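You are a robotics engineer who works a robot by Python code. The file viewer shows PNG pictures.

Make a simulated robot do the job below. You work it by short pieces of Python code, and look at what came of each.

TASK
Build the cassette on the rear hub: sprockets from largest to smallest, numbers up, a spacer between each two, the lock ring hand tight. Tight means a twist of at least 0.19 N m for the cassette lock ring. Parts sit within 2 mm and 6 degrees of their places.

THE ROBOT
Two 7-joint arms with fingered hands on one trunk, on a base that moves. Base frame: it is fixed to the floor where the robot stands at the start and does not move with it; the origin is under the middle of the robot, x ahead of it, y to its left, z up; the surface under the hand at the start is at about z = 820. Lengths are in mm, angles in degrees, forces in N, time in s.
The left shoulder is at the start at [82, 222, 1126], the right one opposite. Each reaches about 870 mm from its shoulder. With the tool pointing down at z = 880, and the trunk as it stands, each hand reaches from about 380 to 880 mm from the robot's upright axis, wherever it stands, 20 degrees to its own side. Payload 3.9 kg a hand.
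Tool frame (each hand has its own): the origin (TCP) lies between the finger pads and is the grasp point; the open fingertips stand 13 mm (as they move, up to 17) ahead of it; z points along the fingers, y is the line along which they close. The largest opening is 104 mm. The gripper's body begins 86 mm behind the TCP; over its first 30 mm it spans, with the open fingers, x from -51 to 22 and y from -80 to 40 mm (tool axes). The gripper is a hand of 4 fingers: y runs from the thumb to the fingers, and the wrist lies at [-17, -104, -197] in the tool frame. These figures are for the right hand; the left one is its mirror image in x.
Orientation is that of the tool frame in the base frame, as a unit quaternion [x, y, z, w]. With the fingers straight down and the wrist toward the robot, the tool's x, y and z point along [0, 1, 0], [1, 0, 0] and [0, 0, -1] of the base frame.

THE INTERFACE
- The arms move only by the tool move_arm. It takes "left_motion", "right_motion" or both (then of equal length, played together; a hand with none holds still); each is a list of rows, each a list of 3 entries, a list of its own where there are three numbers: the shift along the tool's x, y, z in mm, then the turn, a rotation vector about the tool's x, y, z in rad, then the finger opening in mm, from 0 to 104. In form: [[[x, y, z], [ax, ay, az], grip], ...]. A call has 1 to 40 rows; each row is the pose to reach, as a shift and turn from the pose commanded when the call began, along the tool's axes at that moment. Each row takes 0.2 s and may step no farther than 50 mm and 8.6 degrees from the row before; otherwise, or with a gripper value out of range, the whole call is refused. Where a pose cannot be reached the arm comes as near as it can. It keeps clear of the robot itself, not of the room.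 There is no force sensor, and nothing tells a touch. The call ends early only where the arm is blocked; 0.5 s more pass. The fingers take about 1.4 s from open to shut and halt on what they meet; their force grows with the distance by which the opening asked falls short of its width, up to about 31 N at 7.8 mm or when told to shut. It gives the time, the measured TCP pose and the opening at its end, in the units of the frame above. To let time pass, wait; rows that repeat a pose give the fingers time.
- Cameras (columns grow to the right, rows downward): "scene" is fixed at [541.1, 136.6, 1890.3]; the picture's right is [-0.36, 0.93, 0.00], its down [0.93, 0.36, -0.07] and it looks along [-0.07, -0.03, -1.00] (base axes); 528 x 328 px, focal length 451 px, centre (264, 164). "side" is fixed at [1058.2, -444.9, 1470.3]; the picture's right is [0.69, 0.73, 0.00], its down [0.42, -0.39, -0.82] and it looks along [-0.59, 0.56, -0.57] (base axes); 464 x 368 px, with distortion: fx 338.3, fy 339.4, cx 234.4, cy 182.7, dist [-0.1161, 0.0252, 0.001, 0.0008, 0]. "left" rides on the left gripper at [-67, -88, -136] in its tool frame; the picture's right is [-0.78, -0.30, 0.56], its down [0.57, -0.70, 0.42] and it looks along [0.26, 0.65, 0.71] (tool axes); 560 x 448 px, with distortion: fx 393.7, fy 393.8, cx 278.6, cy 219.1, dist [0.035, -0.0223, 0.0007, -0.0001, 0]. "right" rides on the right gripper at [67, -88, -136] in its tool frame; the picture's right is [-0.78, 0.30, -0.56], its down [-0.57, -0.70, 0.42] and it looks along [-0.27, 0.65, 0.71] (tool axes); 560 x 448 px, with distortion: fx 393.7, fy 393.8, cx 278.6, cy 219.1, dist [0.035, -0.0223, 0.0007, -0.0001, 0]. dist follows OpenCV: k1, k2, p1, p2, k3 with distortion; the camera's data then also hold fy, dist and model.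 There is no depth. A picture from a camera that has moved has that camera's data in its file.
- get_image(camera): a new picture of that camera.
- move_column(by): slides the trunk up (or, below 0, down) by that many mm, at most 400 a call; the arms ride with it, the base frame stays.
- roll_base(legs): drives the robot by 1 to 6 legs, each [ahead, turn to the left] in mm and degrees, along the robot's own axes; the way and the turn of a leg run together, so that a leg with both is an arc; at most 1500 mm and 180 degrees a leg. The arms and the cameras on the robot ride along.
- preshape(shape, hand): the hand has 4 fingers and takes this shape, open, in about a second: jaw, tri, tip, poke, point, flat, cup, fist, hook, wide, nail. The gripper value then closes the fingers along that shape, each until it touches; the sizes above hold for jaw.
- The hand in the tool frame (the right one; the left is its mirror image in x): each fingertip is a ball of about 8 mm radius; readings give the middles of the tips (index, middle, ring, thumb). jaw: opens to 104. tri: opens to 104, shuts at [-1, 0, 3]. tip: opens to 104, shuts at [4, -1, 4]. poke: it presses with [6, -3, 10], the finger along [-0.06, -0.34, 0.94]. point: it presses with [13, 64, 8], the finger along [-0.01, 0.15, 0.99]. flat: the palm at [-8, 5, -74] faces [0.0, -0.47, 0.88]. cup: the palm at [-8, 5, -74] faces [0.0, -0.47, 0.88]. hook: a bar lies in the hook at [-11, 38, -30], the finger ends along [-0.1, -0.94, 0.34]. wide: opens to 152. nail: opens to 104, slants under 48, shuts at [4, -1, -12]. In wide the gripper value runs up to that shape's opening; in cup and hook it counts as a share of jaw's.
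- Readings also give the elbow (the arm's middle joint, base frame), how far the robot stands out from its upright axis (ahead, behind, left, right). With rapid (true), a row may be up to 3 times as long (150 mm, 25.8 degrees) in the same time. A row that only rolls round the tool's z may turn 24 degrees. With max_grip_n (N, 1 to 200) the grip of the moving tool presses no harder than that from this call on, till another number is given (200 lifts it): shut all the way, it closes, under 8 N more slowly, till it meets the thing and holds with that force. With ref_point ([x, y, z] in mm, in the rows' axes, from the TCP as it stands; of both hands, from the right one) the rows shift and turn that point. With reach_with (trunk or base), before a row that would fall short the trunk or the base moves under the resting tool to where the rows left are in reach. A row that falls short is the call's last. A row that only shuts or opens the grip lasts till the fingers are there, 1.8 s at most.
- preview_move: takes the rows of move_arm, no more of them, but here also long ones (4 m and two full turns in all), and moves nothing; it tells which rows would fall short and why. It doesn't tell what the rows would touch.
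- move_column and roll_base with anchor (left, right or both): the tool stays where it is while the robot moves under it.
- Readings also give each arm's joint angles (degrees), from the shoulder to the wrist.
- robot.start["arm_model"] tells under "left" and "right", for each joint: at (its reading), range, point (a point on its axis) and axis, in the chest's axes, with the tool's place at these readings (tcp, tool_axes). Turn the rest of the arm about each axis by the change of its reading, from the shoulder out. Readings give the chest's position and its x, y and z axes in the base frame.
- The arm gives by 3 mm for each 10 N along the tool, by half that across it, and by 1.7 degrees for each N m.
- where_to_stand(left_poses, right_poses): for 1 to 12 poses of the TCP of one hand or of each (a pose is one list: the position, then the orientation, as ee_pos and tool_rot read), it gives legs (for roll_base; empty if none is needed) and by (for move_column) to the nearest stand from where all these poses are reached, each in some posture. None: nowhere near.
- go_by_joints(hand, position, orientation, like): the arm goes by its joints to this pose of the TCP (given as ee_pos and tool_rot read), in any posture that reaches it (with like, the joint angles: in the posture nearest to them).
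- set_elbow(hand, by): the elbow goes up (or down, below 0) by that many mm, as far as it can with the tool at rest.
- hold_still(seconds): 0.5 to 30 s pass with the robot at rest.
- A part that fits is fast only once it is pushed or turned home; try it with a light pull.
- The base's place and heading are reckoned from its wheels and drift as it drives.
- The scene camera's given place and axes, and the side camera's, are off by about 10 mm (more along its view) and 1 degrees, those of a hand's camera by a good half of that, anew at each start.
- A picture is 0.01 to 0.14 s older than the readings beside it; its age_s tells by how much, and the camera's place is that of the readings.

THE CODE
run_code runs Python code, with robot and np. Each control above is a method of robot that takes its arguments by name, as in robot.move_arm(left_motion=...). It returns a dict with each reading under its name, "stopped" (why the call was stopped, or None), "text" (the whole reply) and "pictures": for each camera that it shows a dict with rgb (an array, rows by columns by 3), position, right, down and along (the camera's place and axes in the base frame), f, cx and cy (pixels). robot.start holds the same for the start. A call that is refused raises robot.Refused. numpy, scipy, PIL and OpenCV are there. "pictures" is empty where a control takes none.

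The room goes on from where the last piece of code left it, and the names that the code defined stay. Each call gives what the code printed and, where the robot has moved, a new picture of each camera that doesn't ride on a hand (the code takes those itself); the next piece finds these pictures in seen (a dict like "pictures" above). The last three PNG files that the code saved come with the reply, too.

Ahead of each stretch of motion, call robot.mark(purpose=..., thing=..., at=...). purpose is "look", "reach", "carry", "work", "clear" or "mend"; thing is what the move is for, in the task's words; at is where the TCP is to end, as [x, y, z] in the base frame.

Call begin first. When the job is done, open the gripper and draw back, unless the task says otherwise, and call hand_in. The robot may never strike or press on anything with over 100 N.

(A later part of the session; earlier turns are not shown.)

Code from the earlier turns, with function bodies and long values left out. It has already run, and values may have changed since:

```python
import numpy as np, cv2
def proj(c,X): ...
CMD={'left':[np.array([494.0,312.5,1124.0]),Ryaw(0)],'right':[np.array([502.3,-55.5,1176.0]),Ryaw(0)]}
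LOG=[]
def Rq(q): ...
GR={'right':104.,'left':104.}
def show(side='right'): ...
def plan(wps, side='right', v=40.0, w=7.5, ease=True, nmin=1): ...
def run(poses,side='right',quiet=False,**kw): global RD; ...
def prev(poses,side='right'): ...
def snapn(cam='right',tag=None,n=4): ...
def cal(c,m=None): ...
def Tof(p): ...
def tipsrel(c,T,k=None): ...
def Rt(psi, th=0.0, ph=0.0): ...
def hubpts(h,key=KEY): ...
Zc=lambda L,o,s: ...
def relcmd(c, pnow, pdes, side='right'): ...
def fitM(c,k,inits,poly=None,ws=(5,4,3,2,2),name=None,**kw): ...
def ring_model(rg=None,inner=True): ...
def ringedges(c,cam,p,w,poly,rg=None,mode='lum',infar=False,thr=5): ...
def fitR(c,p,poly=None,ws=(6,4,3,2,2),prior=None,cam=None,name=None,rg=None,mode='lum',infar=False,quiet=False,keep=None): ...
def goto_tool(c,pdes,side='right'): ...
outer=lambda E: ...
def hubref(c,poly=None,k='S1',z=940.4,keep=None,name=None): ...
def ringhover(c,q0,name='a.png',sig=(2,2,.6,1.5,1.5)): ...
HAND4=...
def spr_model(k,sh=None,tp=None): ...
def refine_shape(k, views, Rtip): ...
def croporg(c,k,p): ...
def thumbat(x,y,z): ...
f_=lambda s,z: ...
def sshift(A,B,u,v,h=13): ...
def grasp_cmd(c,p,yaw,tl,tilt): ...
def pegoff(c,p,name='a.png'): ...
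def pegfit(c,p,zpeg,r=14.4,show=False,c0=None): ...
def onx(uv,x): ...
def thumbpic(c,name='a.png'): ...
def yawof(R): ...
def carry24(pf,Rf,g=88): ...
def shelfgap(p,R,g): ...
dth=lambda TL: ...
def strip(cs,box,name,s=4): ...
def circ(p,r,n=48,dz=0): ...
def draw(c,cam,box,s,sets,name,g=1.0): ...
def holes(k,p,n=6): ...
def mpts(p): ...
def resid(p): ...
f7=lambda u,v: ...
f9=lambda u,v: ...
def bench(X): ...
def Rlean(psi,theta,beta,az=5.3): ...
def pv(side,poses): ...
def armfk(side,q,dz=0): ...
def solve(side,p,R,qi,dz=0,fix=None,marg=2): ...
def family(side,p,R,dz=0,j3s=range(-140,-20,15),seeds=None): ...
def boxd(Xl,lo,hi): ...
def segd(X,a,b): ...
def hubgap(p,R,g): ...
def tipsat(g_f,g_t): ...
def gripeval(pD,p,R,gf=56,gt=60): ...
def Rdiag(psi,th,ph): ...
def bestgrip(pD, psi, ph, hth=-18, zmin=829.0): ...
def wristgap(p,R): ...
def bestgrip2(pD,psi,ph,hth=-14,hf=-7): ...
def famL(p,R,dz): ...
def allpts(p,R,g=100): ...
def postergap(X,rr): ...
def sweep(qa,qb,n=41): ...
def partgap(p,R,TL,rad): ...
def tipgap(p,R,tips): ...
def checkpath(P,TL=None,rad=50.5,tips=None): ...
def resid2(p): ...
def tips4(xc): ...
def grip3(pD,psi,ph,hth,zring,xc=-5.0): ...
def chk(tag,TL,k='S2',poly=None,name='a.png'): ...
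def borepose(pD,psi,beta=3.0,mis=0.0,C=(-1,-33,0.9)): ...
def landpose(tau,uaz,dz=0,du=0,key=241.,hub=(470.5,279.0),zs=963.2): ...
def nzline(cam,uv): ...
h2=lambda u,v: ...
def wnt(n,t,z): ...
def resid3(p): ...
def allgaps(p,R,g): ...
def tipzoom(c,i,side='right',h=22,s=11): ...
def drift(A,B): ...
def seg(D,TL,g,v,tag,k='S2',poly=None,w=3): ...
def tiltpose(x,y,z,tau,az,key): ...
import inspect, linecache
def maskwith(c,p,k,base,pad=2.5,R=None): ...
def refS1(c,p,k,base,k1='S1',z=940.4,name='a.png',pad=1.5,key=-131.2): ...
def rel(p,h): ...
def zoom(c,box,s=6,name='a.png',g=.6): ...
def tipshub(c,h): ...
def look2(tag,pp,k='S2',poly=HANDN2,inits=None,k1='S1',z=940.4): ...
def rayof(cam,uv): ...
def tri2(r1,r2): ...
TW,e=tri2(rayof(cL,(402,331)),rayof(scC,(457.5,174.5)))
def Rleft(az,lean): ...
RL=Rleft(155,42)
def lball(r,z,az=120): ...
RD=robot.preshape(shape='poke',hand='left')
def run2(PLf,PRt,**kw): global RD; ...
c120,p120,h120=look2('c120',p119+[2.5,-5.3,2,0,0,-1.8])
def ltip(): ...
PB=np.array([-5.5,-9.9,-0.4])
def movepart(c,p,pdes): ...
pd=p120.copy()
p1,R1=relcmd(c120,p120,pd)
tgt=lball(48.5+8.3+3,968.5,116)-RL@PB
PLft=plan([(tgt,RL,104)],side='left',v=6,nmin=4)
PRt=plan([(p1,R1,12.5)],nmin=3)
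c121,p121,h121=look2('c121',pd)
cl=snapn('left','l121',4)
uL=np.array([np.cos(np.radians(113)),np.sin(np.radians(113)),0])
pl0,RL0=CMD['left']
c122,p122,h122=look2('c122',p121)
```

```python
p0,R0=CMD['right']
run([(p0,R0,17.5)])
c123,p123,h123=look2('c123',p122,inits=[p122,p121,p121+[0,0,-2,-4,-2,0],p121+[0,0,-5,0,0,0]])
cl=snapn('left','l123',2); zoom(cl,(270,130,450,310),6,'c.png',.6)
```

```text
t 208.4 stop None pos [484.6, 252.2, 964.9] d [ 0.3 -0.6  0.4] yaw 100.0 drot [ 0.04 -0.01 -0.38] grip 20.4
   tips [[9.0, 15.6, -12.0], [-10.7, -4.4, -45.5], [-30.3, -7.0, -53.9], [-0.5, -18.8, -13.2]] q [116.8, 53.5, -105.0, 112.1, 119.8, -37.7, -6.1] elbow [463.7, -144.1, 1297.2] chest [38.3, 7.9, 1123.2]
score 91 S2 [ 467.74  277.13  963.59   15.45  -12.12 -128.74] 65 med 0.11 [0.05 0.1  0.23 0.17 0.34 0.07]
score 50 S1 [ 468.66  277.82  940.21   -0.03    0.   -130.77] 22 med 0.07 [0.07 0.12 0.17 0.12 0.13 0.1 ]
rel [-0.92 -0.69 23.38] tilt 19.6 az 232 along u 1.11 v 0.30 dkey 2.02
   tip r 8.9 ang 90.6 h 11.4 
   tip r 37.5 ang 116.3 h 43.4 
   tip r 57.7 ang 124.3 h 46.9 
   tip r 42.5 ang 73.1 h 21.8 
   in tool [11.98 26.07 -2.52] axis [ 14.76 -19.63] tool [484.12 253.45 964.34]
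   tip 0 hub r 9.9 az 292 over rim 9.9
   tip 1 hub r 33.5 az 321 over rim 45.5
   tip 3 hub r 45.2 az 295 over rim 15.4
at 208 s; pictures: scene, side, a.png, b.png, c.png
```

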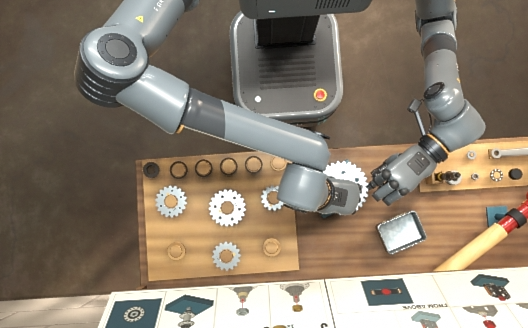

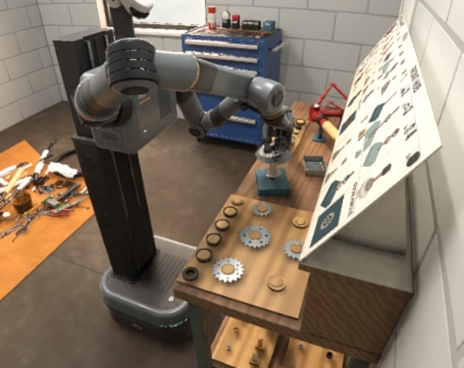

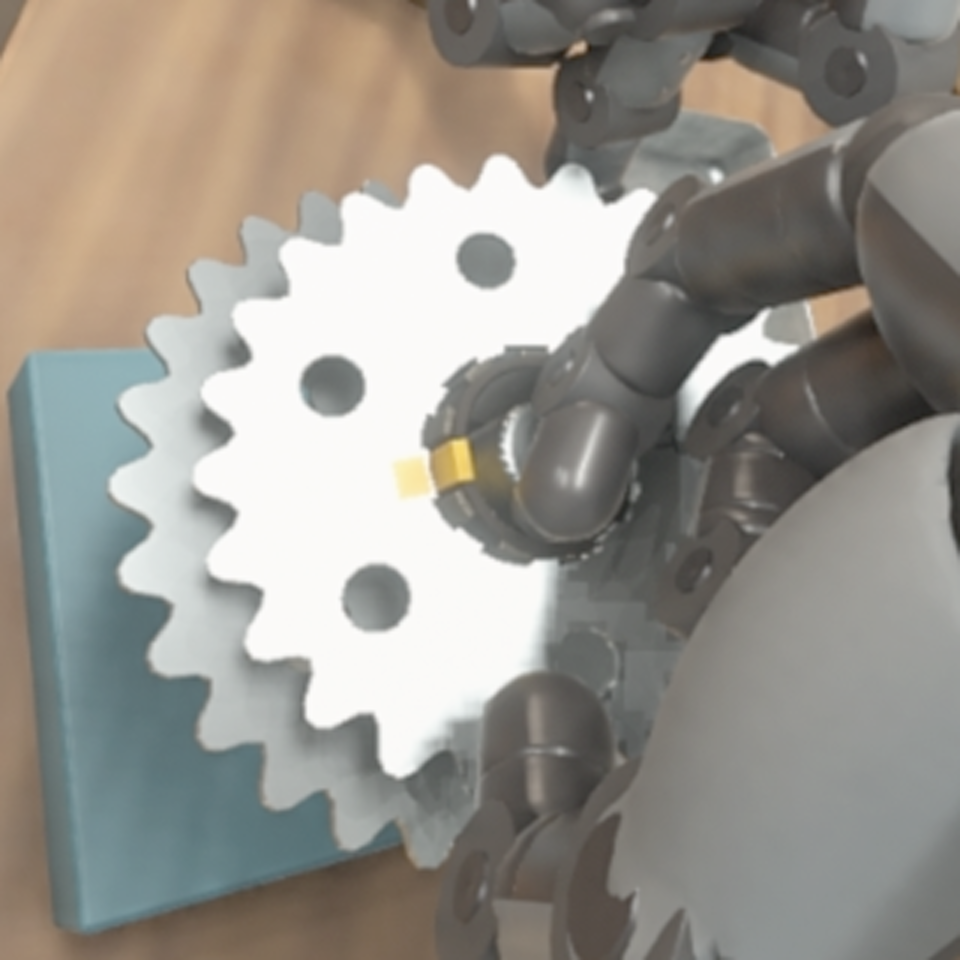

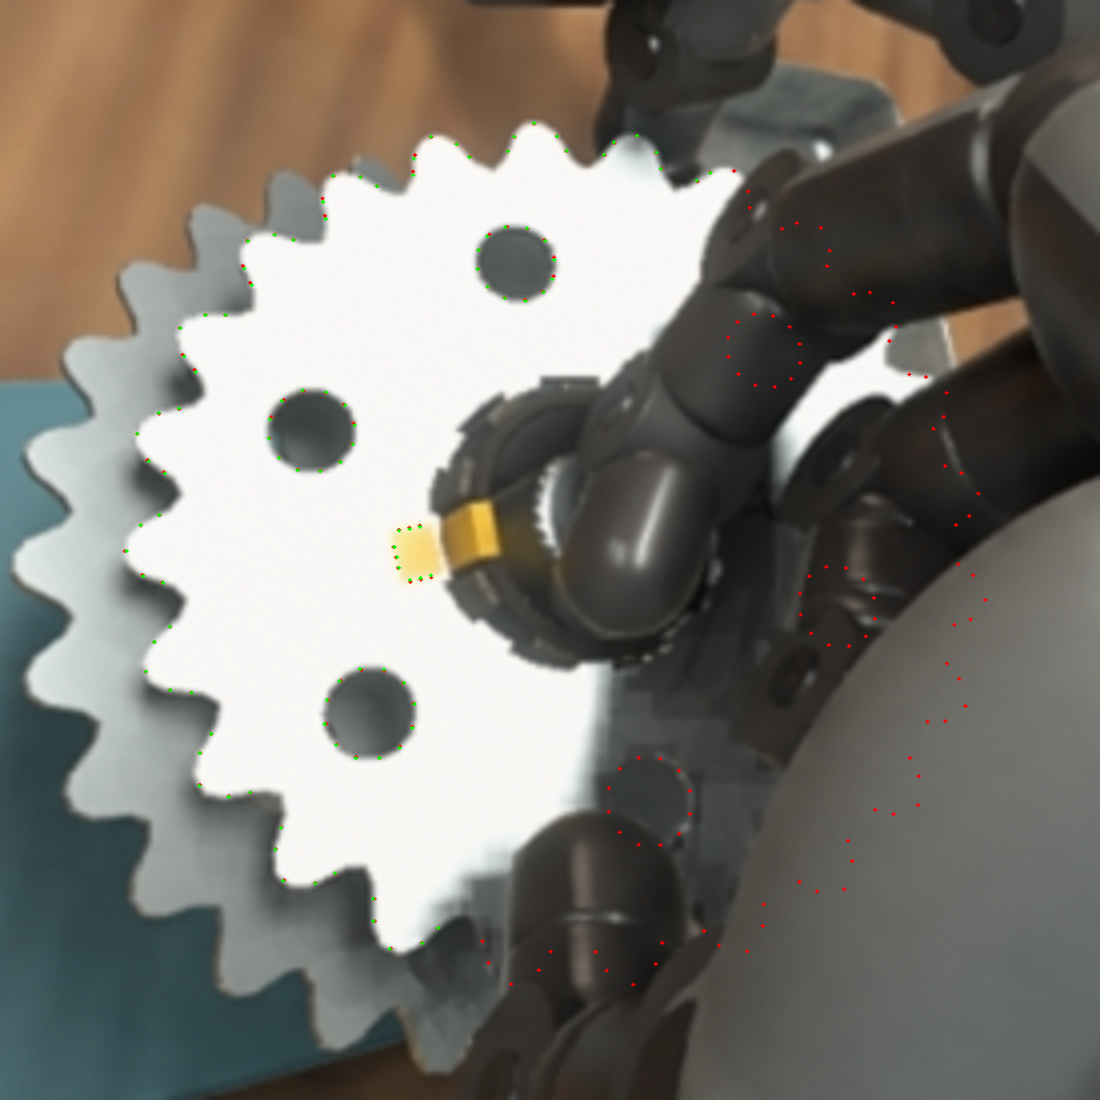

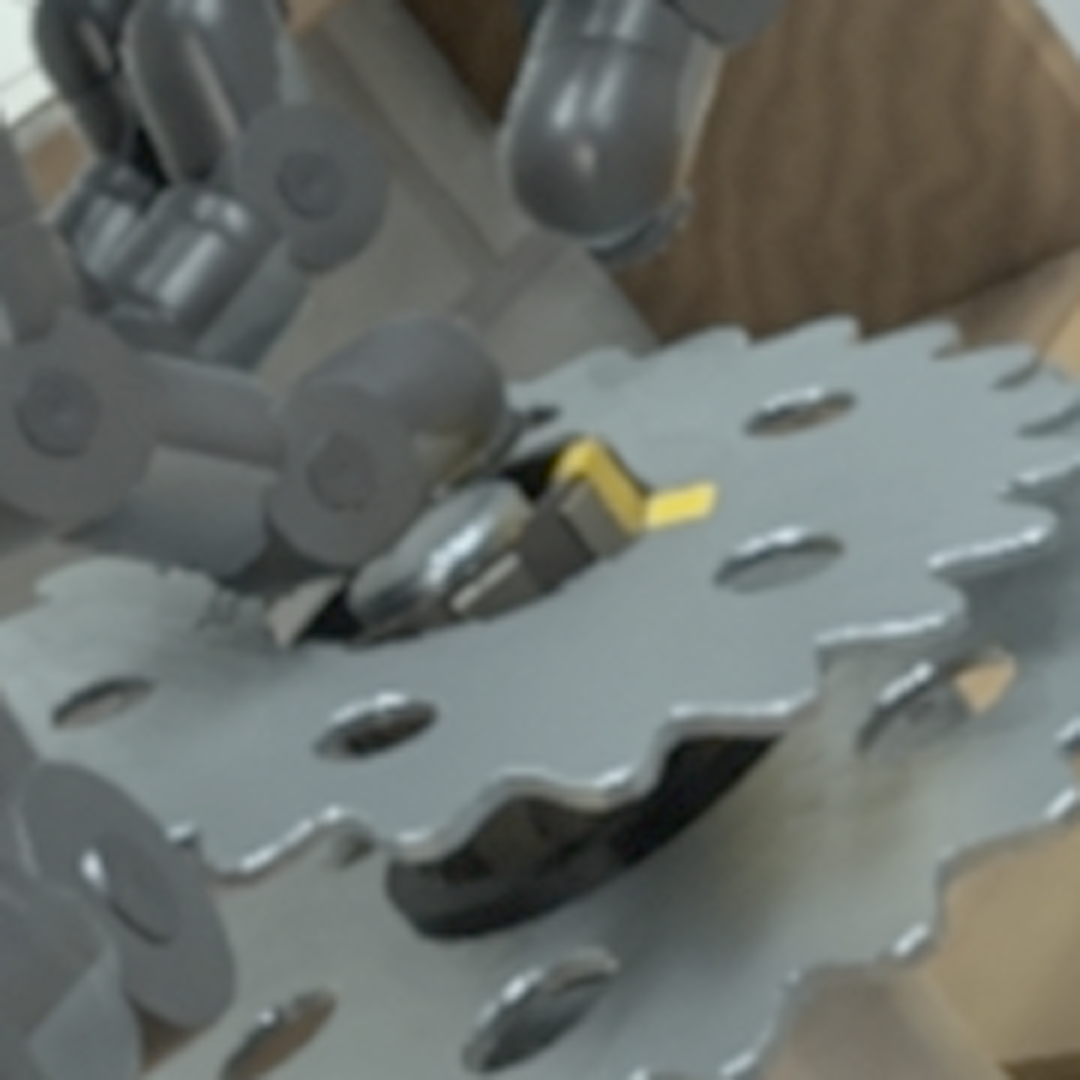

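```python
for c in LOG:
    rd=c['rd']
    if rd.get('right_shape')=='wide' and 70<rd['right_grip_width']<92: print(c['tag'],rd['right_grip_width'],rd['right_fingertips'])
pl0,RL0=CMD['left']; p0,R0=CMD['right']
dL=np.array([np.cos(np.radians(140)),np.sin(np.radians(140)),0])
PLft=plan([(pl0+10*dL+[0,0,2],RL0,104),(pl0+45*dL+[-15,-12,25],RL0,104)],side='left',v=12)
Rm=Rt(52,9.5)
pU=np.array([470.5,279,965])+np.array([-8,-8,48])
PRt=plan([(p0+[0,0,12],R0,17.5),(pU,Rm,17.5)],v=12,w=7)
print(len(PLft),len(PRt),prev(PRt),prev(PLft,'left'))
p,R,_=PLft[-1]; print(p.round(),'heel',(p+R@[51,-80,-86]).round(),min(np.linalg.norm(p+R@np.array(x)-TW) for x in ([0,0,10],[51,-80,-86],[0,-56,-30],[51,42,-30],[51,-20,-30],[51,-50,-50])))
```

```text
grasp1b 84.0 [[11.4, 45.0, 5.2], [-10.5, 44.9, 4.0], [-33.6, 48.1, -0.6], [-0.9, -51.0, 3.3]]
None 84.0 [[11.4, 45.0, 5.2], [-10.5, 44.9, 4.0], [-33.6, 48.1, -0.6], [-0.9, -51.0, 3.3]]
None 91.5 [[11.6, 53.3, 3.7], [-11.3, 58.8, 1.6], [-34.3, 54.0, 1.5], [1.0, -48.7, 3.8]]
None 89.5 [[11.7, 49.0, 5.0], [-10.8, 52.5, 4.0], [-34.3, 54.0, 1.5], [-0.4, -46.0, 4.7]]
None 89.5 [[11.7, 49.0, 5.0], [-10.8, 52.5, 4.0], [-34.3, 54.0, 1.5], [-0.4, -46.0, 4.7]]
c60 82.9 [[11.6, 49.3, 3.8], [-11.5, 48.5, 4.7], [-33.8, 49.1, -0.5], [-0.7, -50.5, 3.4]]
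c70 89.6 [[12.0, 51.0, 4.3], [-11.9, 52.9, 3.9], [-33.9, 45.3, 0.9], [0.0, -56.7, 1.2]]
c74 83.7 [[10.4, 48.0, 4.1], [-11.3, 49.4, 3.6], [-33.9, 48.7, -0.2], [-0.1, -50.6, 3.8]]
c83 86.6 [[12.0, 51.9, 4.3], [-11.3, 51.7, 3.9], [-34.2, 50.5, 0.0], [-0.3, -53.3, 3.4]]
sc5 86.6 [[12.0, 51.9, 4.3], [-11.3, 51.7, 3.9], [-34.2, 50.5, 0.0], [-0.3, -53.3, 3.4]]
sd5 86.6 [[12.0, 51.9, 4.3], [-11.3, 51.7, 3.9], [-34.2, 50.5, 0.0], [-0.3, -53.3, 3.4]]
c87 91.3 [[12.5, 55.0, 2.4], [-11.0, 55.2, 3.1], [-34.0, 47.9, -0.2], [-1.6, -56.8, 2.1]]
c89 87.5 [[10.9, 47.1, 5.3], [-10.6, 49.6, 3.1], [-34.6, 51.3, -0.2], [-0.7, -47.3, 3.4]]
sc6 87.5 [[10.9, 47.1, 5.3], [-10.6, 49.6, 3.1], [-34.6, 51.3, -0.2], [-0.7, -47.3, 3.4]]
sd6 87.5 [[10.9, 47.1, 5.3], [-10.6, 49.6, 3.1], [-34.6, 51.3, -0.2], [-0.7, -47.3, 3.4]]
c94 88.5 [[11.1, 51.0, 3.8], [-11.0, 49.4, 4.0], [-33.6, 49.0, 0.1], [-0.5, -55.1, 3.0]]
c95 81.2 [[10.6, 42.2, 5.4], [-11.2, 47.1, 3.9], [-33.9, 46.2, 1.7], [-0.5, -40.2, 5.6]]
sd8 81.2 [[10.6, 42.2, 5.4], [-11.2, 47.1, 3.9], [-33.9, 46.2, 1.7], [-0.5, -40.2, 5.6]]
6 12 every row is in reach
right fingertips at the last pose, as now bent (base frame): [[464.0, 288.0, 1027.0], [464.0, 255.0, 1057.0], [476.0, 240.0, 1065.0], [450.0, 255.0, 1022.0]] every row is in reach
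left fingertips at the last pose, as now bent (base frame): [[396.0, 346.0, 989.0], [381.0, 372.0, 1026.0], [381.0, 393.0, 1030.0], [375.0, 343.0, 1019.0]]
[405. 349. 994.] heel [ 321.  445. 1004.] 73.38643127205958
at 208 s; pictures: scene, side
```

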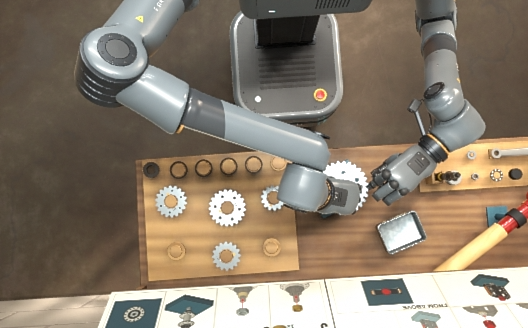

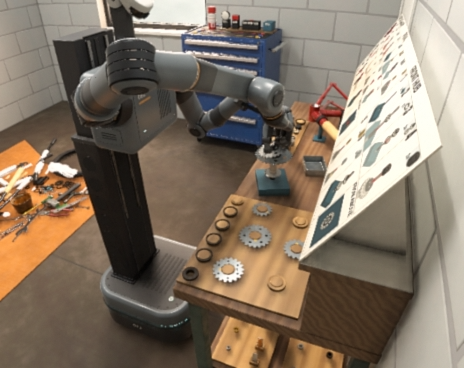

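```python
robot.mark(purpose='mend',thing='24T sprocket',at=list(pU.round()))
run2(PLft,PRt)
RD=robot.preshape(shape='wide',hand='right'); GR['right']=152.; show()
c124=snapn('right','c124',4); zoom(c124,(0,100,400,448),3)
p124=fitM(c124,'S2',[p123+[1.5,1,.5,0,0,0],p123],poly=HAND4,ws=(8,5,3,2,2),name='b.png')
h124=refS1(c124,p124,'S2',HAND4,name=None); rel(p124,h124)
```

```text
t 211.3 stop None pos [405.0, 347.7, 995.3] d [-0.1 -1.2  1.3] yaw -24.9 drot [0.18 0.13 0.21] grip 0.0
   tips [[-5.5, -9.9, -0.4], [11.4, -2.7, -44.7], [29.8, -7.2, -53.9], [-17.1, -3.0, -34.7]] q [-4.1, 24.6, 9.0, 143.8, 71.5, -64.0, -22.7] elbow [-44.0, 354.7, 861.7] chest [38.4, 8.1, 1124.0]
t 211.3 stop None pos [462.2, 272.1, 1013.3] d [-0.3  1.1  0.3] yaw 51.9 drot [-0.03  0.01 -0.07] grip 19.5
   tips [[9.5, 15.4, -11.3], [-10.7, -4.4, -45.5], [-30.3, -7.0, -53.9], [0.1, -18.0, -13.2]] q [131.9, 55.1, -120.1, 132.8, 51.4, -40.1, 102.4] elbow [423.8, -157.6, 1349.0] chest [38.4, 8.1, 1124.0]
t 212.2 stop None pos [462.5, 271.8, 1013.7] d [0.  0.8 0.7] yaw 52.2 drot [ 0.03 -0.15  0.18] grip 150.1
   tips [[14.6, 80.2, -12.5], [-10.5, 79.1, -10.4], [-36.1, 74.1, -12.2], [-0.3, -82.6, -13.7]] q [132.0, 55.2, -120.1, 132.8, 51.6, -39.9, 102.1] elbow [423.8, -157.6, 1349.0] chest [38.4, 7.9, 1124.0]
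score 108 S2 [ 468.68  278.28  964.55   15.31  -12.62 -128.68] 79 med 0.15 [0.09 0.05 0.13 0.17 0.12 0.05]
score 46 S1 [ 469.86  279.27  940.84    0.02   -0.02 -130.38] 15 med 0.14 [0.25 0.25 0.49 0.15 0.15 0.14]
rel [-1.18 -0.99 23.71] tilt 19.8 az 230 along u 1.52 v 0.28 dkey 1.70
at 212 s; pictures: scene, side, a.png, b.png
```

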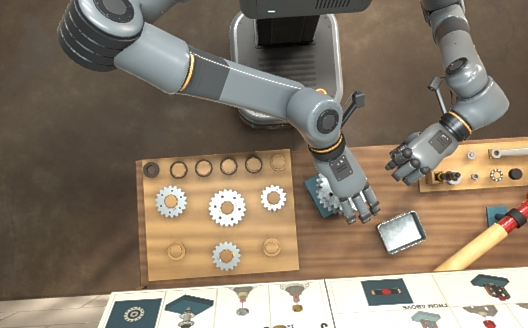

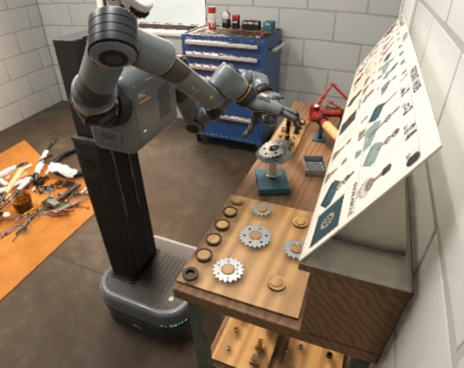

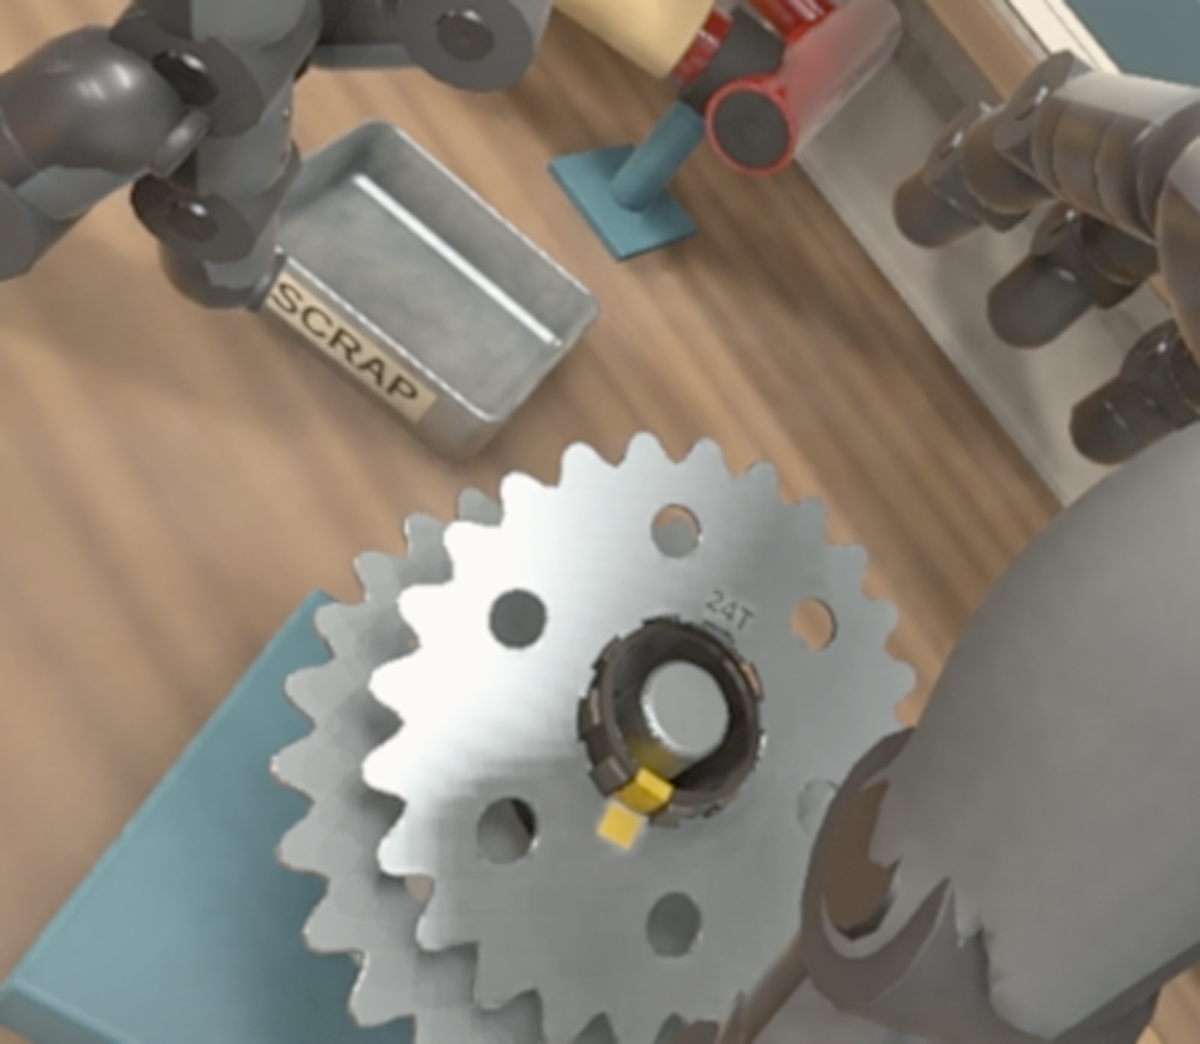

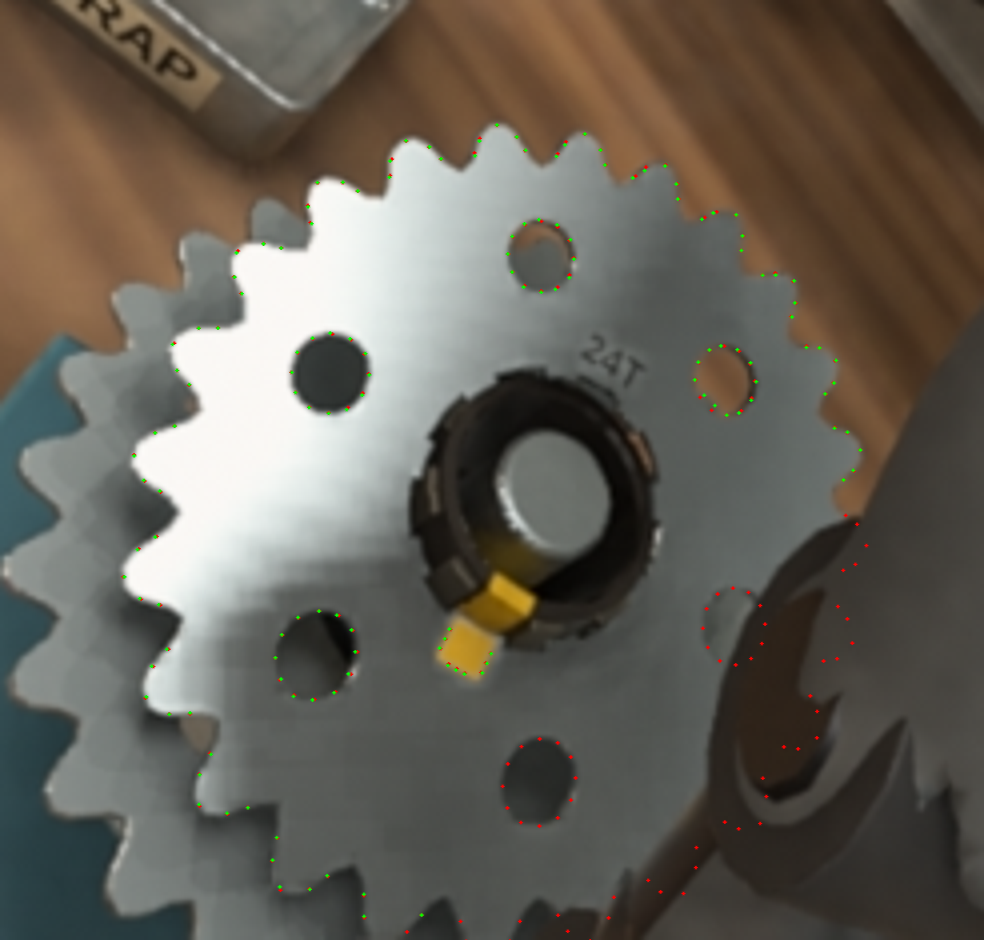

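```python
Rm=Rt(51,8.5); uH=np.array([np.cos(np.radians(51)),np.sin(np.radians(51)),0])
HB=np.array([470,279,965.])
pT=HB+36.5*uH+[0,0,12.2]-Rm@np.array([0,48.5,4.2])
print(pT, pT+Rm@[0,-50,3.5]-HB)
robot.mark(purpose='mend',thing='24T sprocket',at=list(pT.round()))
P=plan([(pT+[0,0,24],Rm,82)],v=10,nmin=4)
P+=[(pT+[0,0,dz],Rm,82) for dz in (16,10,6,3,0)]
run(P,max_grip_n=30)
def look3(tag,inits,k='S2',poly=HAND4,k1='S1',z=940.4,box=(60,60,420,420)):
    c=snapn('right',tag,4); zoom(c,box,3)
    p=fitM(c,k,inits,poly=poly,ws=(8,5,3,2,2),name='b.png')
    h=refS1(c,p,k,poly,k1=k1,z=z,name=None); rel(p,h); tipsrel(c,Tof(p)); return c,p,h
c125,p125,h125=look3('c125',[tiltpose(469.3,278.4,966.3,t,230,-129) for t in (0,4,8)])
cl=snapn('left','l125',2); zoom(cl,(270,100,490,320),5,'c.png',.6)
```

```text
[462.39273175 269.60580607 974.18511019] [-38.40209257 -47.42263492  -1.66691589]
t 214.5 stop None pos [462.1, 269.3, 973.7] d [-0.3 -0.3 -0.5] yaw 51.0 drot [ 0.04  0.07 -0.01] grip 79.4
   tips [[10.3, 49.6, 4.7], [-10.6, 48.9, 4.0], [-33.6, 48.8, -0.5], [0.2, -49.9, 2.5]] q [126.8, 52.5, -121.2, 132.1, 44.6, -41.6, 107.4] elbow [438.0, -146.3, 1330.2] chest [38.2, 8.0, 1123.9]
score 61 S2 [ 470.18  279.11  964.83    3.26   -3.48 -128.89] 43 med 0.13 [0.14 0.08 0.17 0.13 0.16 0.08]
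score 78 S1 [ 470.29  279.23  940.43    0.     -0.02 -130.54] 20 med 0.09 [0.13 0.13 0.21 0.12 0.14 0.11]
rel [-0.11 -0.11 24.4 ] tilt 4.8 az 223 along u 0.16 v -0.01 dkey 1.64
   tip r 41.0 ang -166.3 h 8.1 
   tip r 40.6 ang 164.0 h 8.5 
   tip r 51.6 ang 138.4 h 12.7 
   tip r 59.6 ang 0.2 h 3.7 
   in tool [ 0.42  9.36 10.1 ] axis [0.81 3.72] tool [463.78 270.48 973.45]
at 215 s; pictures: scene, side, a.png, b.png, c.png
```

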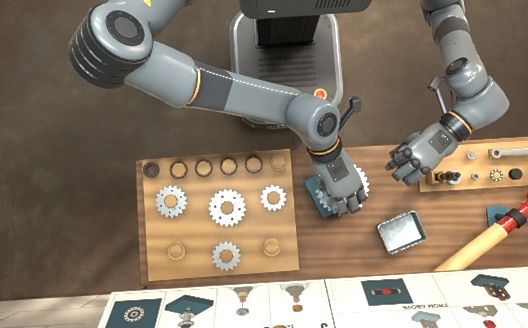

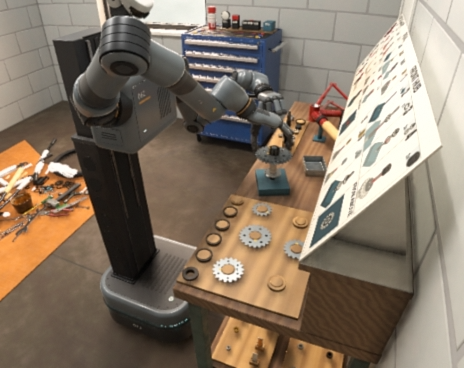

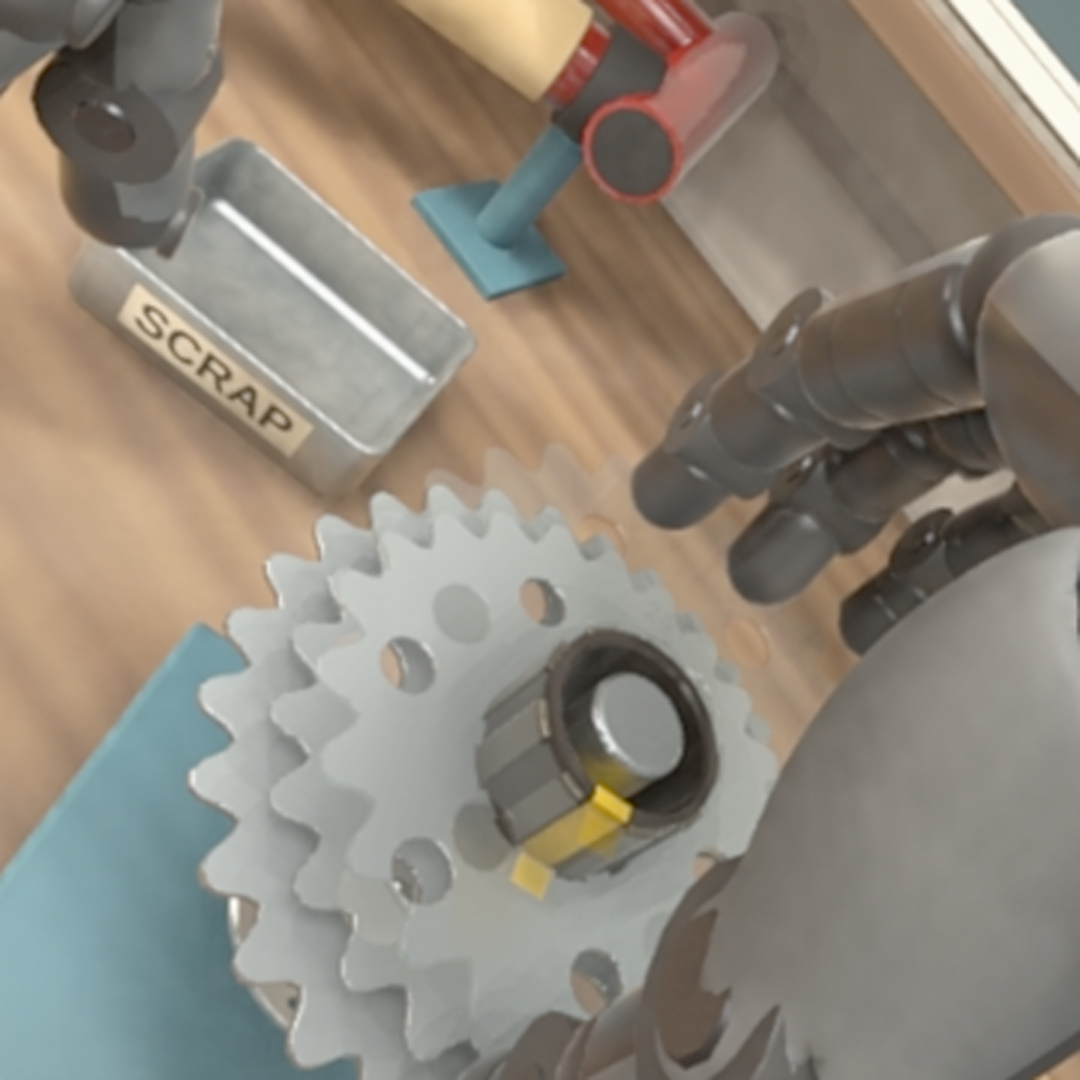

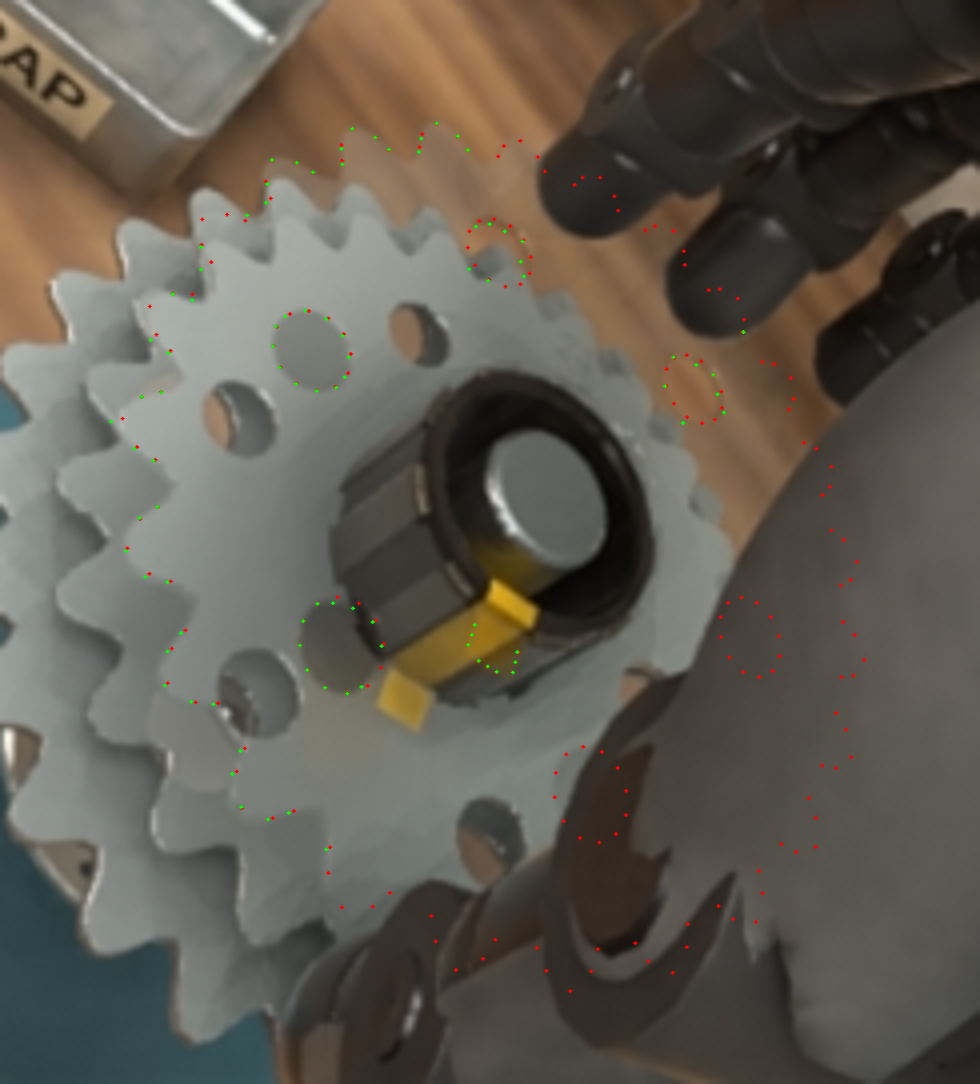

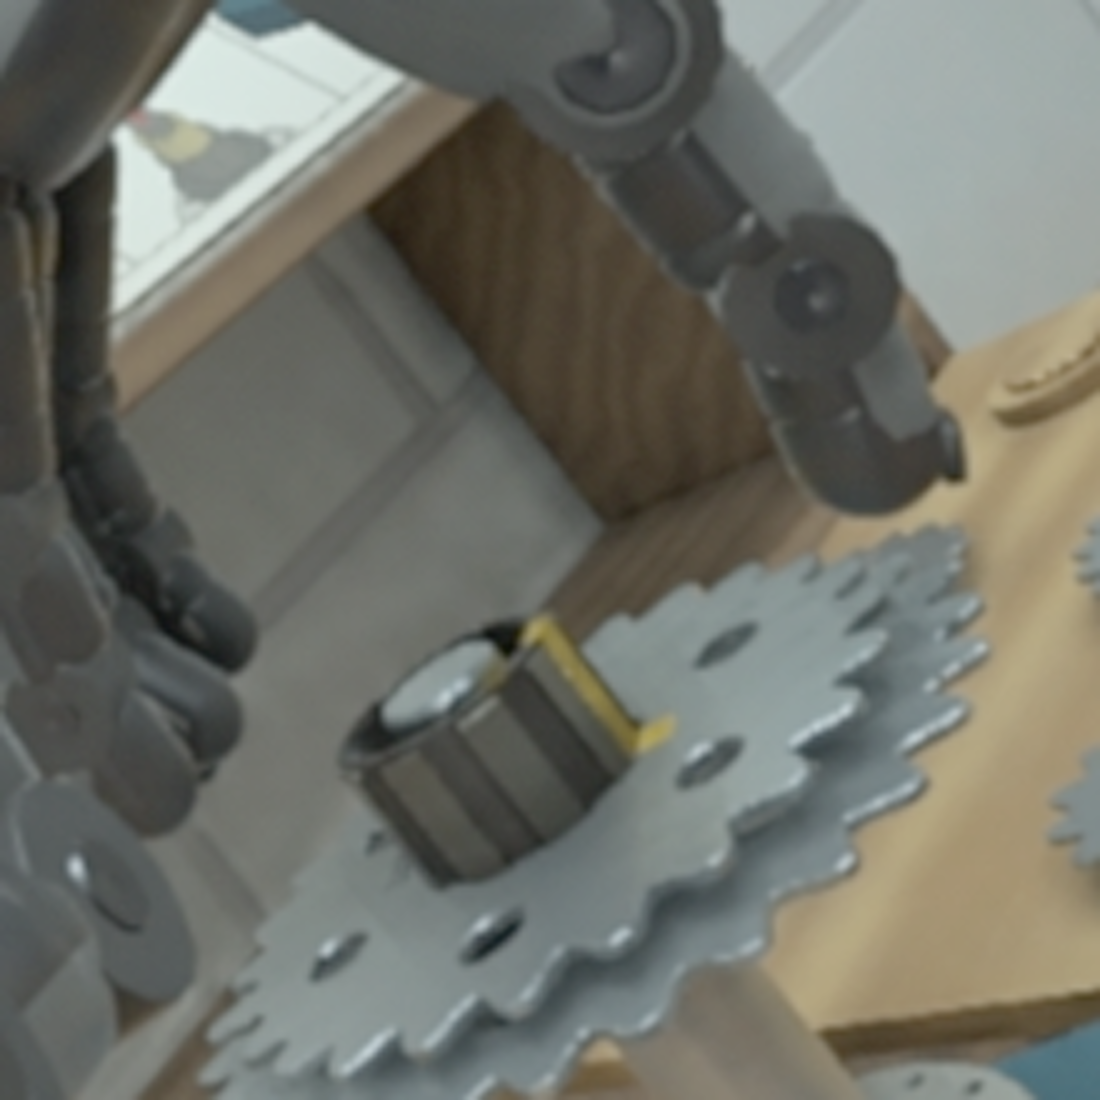

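```python
c126,p126,h126=look3('c126',[np.array([470.3,279.2,945.5,0,0,-130.])])
```

```text
score 94 S2 [ 471.07  278.79  944.97    0.25    0.02 -131.11] 73 med 0.13 [0.12 0.06 0.15 0.1  0.08 0.04]
score 77 S1 [ 470.4   279.24  940.16    0.02    0.09 -130.51] 29 med 0.08 [0.13 0.11 0.18 0.11 0.08 0.08]
rel [ 0.67 -0.46  4.81] tilt 0.3 az 273 along u 0.50 v -0.64 dkey -0.60
   tip r 40.3 ang -162.4 h 30.8 
   tip r 39.4 ang 167.2 h 31.3 
   tip r 49.9 ang 140.5 h 35.8 
   tip r 59.9 ang 1.6 h 18.7 
   in tool [-0.42  6.75 29.58] axis [0.   8.19] tool [463.9  270.44 973.25]
at 215 s; pictures: a.png, b.png
```

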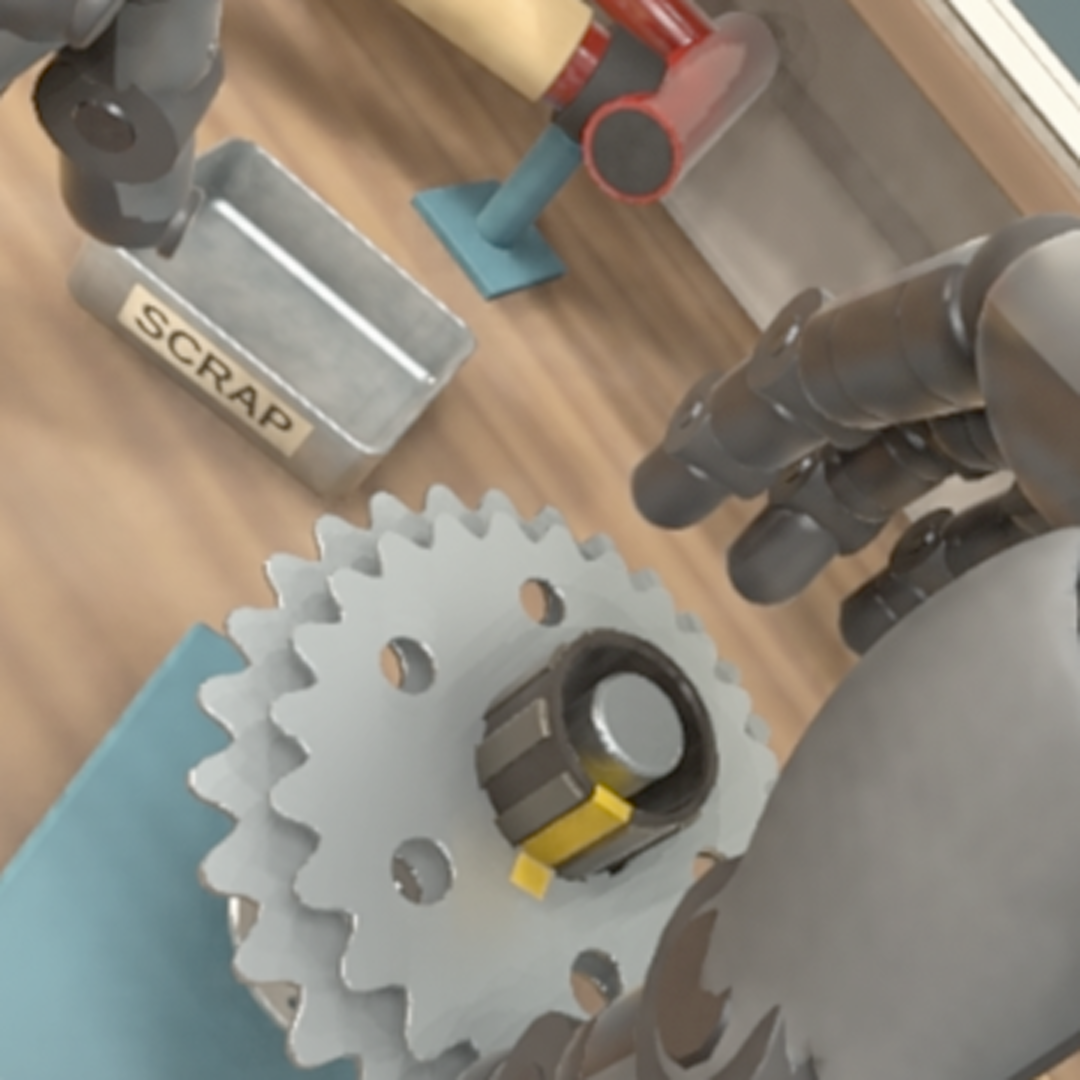

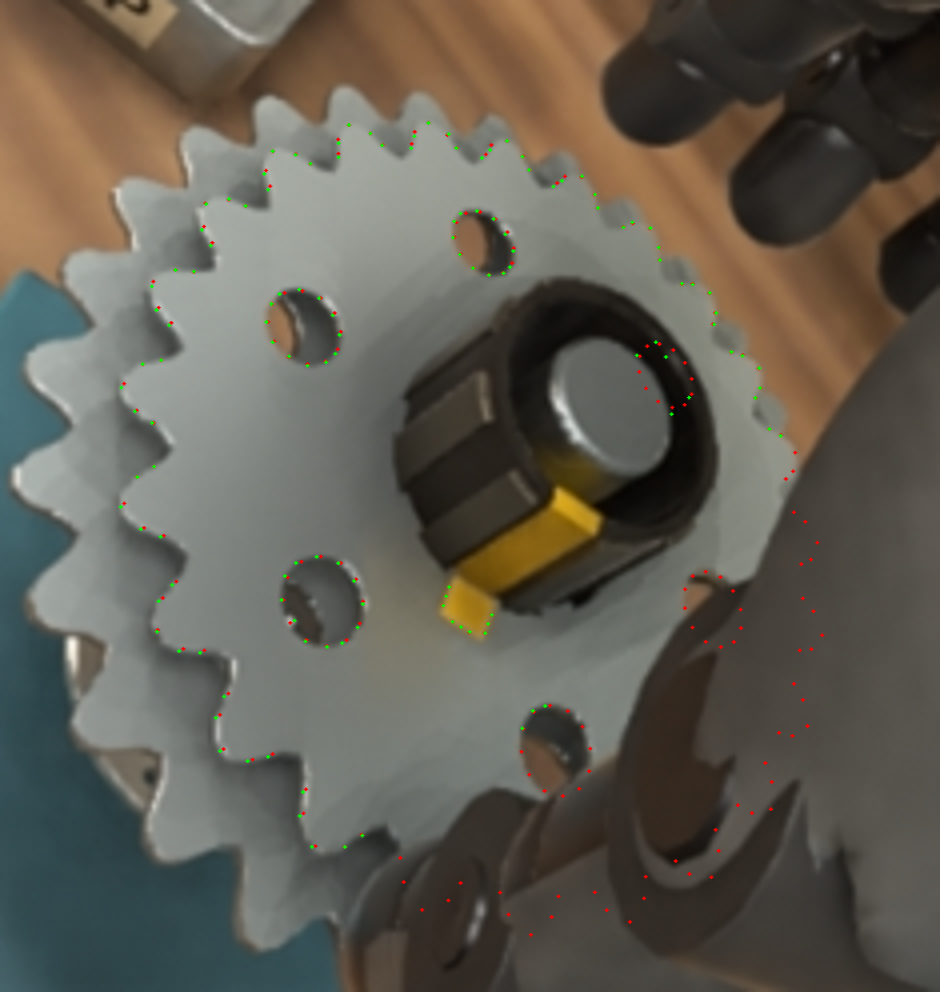

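```python
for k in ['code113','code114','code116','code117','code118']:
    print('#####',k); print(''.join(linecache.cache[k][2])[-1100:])
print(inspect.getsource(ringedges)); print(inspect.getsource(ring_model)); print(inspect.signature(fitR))
sc=snapn('scene','sc9',6); sd=snapn('side','sd9',6)
zoom(sc,(130,140,380,290),4,'a.png',.9); zoom(sd,(170,130,330,330),5,'b.png',.9)
```

```text
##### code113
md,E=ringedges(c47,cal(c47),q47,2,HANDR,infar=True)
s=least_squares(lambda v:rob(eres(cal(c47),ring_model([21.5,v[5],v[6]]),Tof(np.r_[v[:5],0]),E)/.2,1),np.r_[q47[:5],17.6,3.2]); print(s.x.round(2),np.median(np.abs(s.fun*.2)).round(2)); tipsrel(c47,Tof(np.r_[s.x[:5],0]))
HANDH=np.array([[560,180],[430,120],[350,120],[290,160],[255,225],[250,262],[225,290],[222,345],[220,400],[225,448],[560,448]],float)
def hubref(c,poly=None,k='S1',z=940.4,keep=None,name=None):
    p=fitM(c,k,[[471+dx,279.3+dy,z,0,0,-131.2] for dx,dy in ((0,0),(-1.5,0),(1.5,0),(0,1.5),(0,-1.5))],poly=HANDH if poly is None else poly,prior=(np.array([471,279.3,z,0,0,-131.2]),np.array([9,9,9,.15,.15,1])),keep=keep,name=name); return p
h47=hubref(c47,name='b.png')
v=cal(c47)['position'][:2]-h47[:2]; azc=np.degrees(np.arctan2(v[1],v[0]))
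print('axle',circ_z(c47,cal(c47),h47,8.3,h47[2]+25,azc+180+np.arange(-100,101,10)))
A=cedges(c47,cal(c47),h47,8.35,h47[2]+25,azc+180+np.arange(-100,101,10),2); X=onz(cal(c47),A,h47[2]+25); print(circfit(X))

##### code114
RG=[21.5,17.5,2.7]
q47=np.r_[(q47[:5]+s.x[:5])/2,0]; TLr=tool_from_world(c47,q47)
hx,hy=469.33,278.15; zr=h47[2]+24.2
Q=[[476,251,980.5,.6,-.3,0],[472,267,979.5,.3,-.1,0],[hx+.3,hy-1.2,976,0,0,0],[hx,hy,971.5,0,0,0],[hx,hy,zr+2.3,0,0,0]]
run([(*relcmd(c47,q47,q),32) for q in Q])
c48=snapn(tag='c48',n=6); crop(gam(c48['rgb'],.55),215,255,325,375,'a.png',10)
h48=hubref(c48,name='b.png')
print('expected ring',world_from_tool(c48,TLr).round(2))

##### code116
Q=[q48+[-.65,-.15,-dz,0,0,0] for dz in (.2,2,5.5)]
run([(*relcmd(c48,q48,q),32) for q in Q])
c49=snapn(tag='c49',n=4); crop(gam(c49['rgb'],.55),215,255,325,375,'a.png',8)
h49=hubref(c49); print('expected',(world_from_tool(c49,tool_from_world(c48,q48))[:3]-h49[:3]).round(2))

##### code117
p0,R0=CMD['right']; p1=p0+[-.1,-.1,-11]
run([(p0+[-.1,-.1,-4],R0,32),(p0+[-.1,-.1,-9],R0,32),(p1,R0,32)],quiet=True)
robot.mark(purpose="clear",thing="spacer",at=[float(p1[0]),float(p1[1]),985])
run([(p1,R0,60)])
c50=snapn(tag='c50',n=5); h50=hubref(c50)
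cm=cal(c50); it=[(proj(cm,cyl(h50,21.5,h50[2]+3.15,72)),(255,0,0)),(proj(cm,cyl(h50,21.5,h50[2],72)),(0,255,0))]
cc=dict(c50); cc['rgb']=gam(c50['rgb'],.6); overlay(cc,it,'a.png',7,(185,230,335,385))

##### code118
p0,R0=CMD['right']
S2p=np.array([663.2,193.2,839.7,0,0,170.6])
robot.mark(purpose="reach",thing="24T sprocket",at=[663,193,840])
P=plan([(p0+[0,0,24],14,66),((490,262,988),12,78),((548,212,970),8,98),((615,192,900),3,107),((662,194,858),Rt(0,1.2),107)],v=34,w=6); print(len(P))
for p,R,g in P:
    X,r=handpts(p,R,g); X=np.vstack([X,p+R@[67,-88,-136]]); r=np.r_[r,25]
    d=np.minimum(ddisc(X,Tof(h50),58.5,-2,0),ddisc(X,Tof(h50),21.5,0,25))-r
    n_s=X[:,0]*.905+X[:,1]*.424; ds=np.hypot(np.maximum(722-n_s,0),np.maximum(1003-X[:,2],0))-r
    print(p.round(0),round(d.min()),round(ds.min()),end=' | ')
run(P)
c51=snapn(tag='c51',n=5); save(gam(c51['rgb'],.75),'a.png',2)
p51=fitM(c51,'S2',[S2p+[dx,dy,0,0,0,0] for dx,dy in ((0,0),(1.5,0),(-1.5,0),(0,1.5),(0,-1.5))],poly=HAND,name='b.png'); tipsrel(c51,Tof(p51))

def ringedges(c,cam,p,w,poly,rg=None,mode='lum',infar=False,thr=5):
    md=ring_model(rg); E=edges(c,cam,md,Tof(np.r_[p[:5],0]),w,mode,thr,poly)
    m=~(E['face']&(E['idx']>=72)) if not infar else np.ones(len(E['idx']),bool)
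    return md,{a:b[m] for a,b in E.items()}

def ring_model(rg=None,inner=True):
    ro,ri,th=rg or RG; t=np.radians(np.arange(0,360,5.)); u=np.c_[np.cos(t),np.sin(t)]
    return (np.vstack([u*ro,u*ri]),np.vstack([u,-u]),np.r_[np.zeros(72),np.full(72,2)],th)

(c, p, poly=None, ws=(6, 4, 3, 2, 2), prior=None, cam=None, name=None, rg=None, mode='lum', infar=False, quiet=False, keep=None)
at 215 s; pictures: a.png, b.png
```

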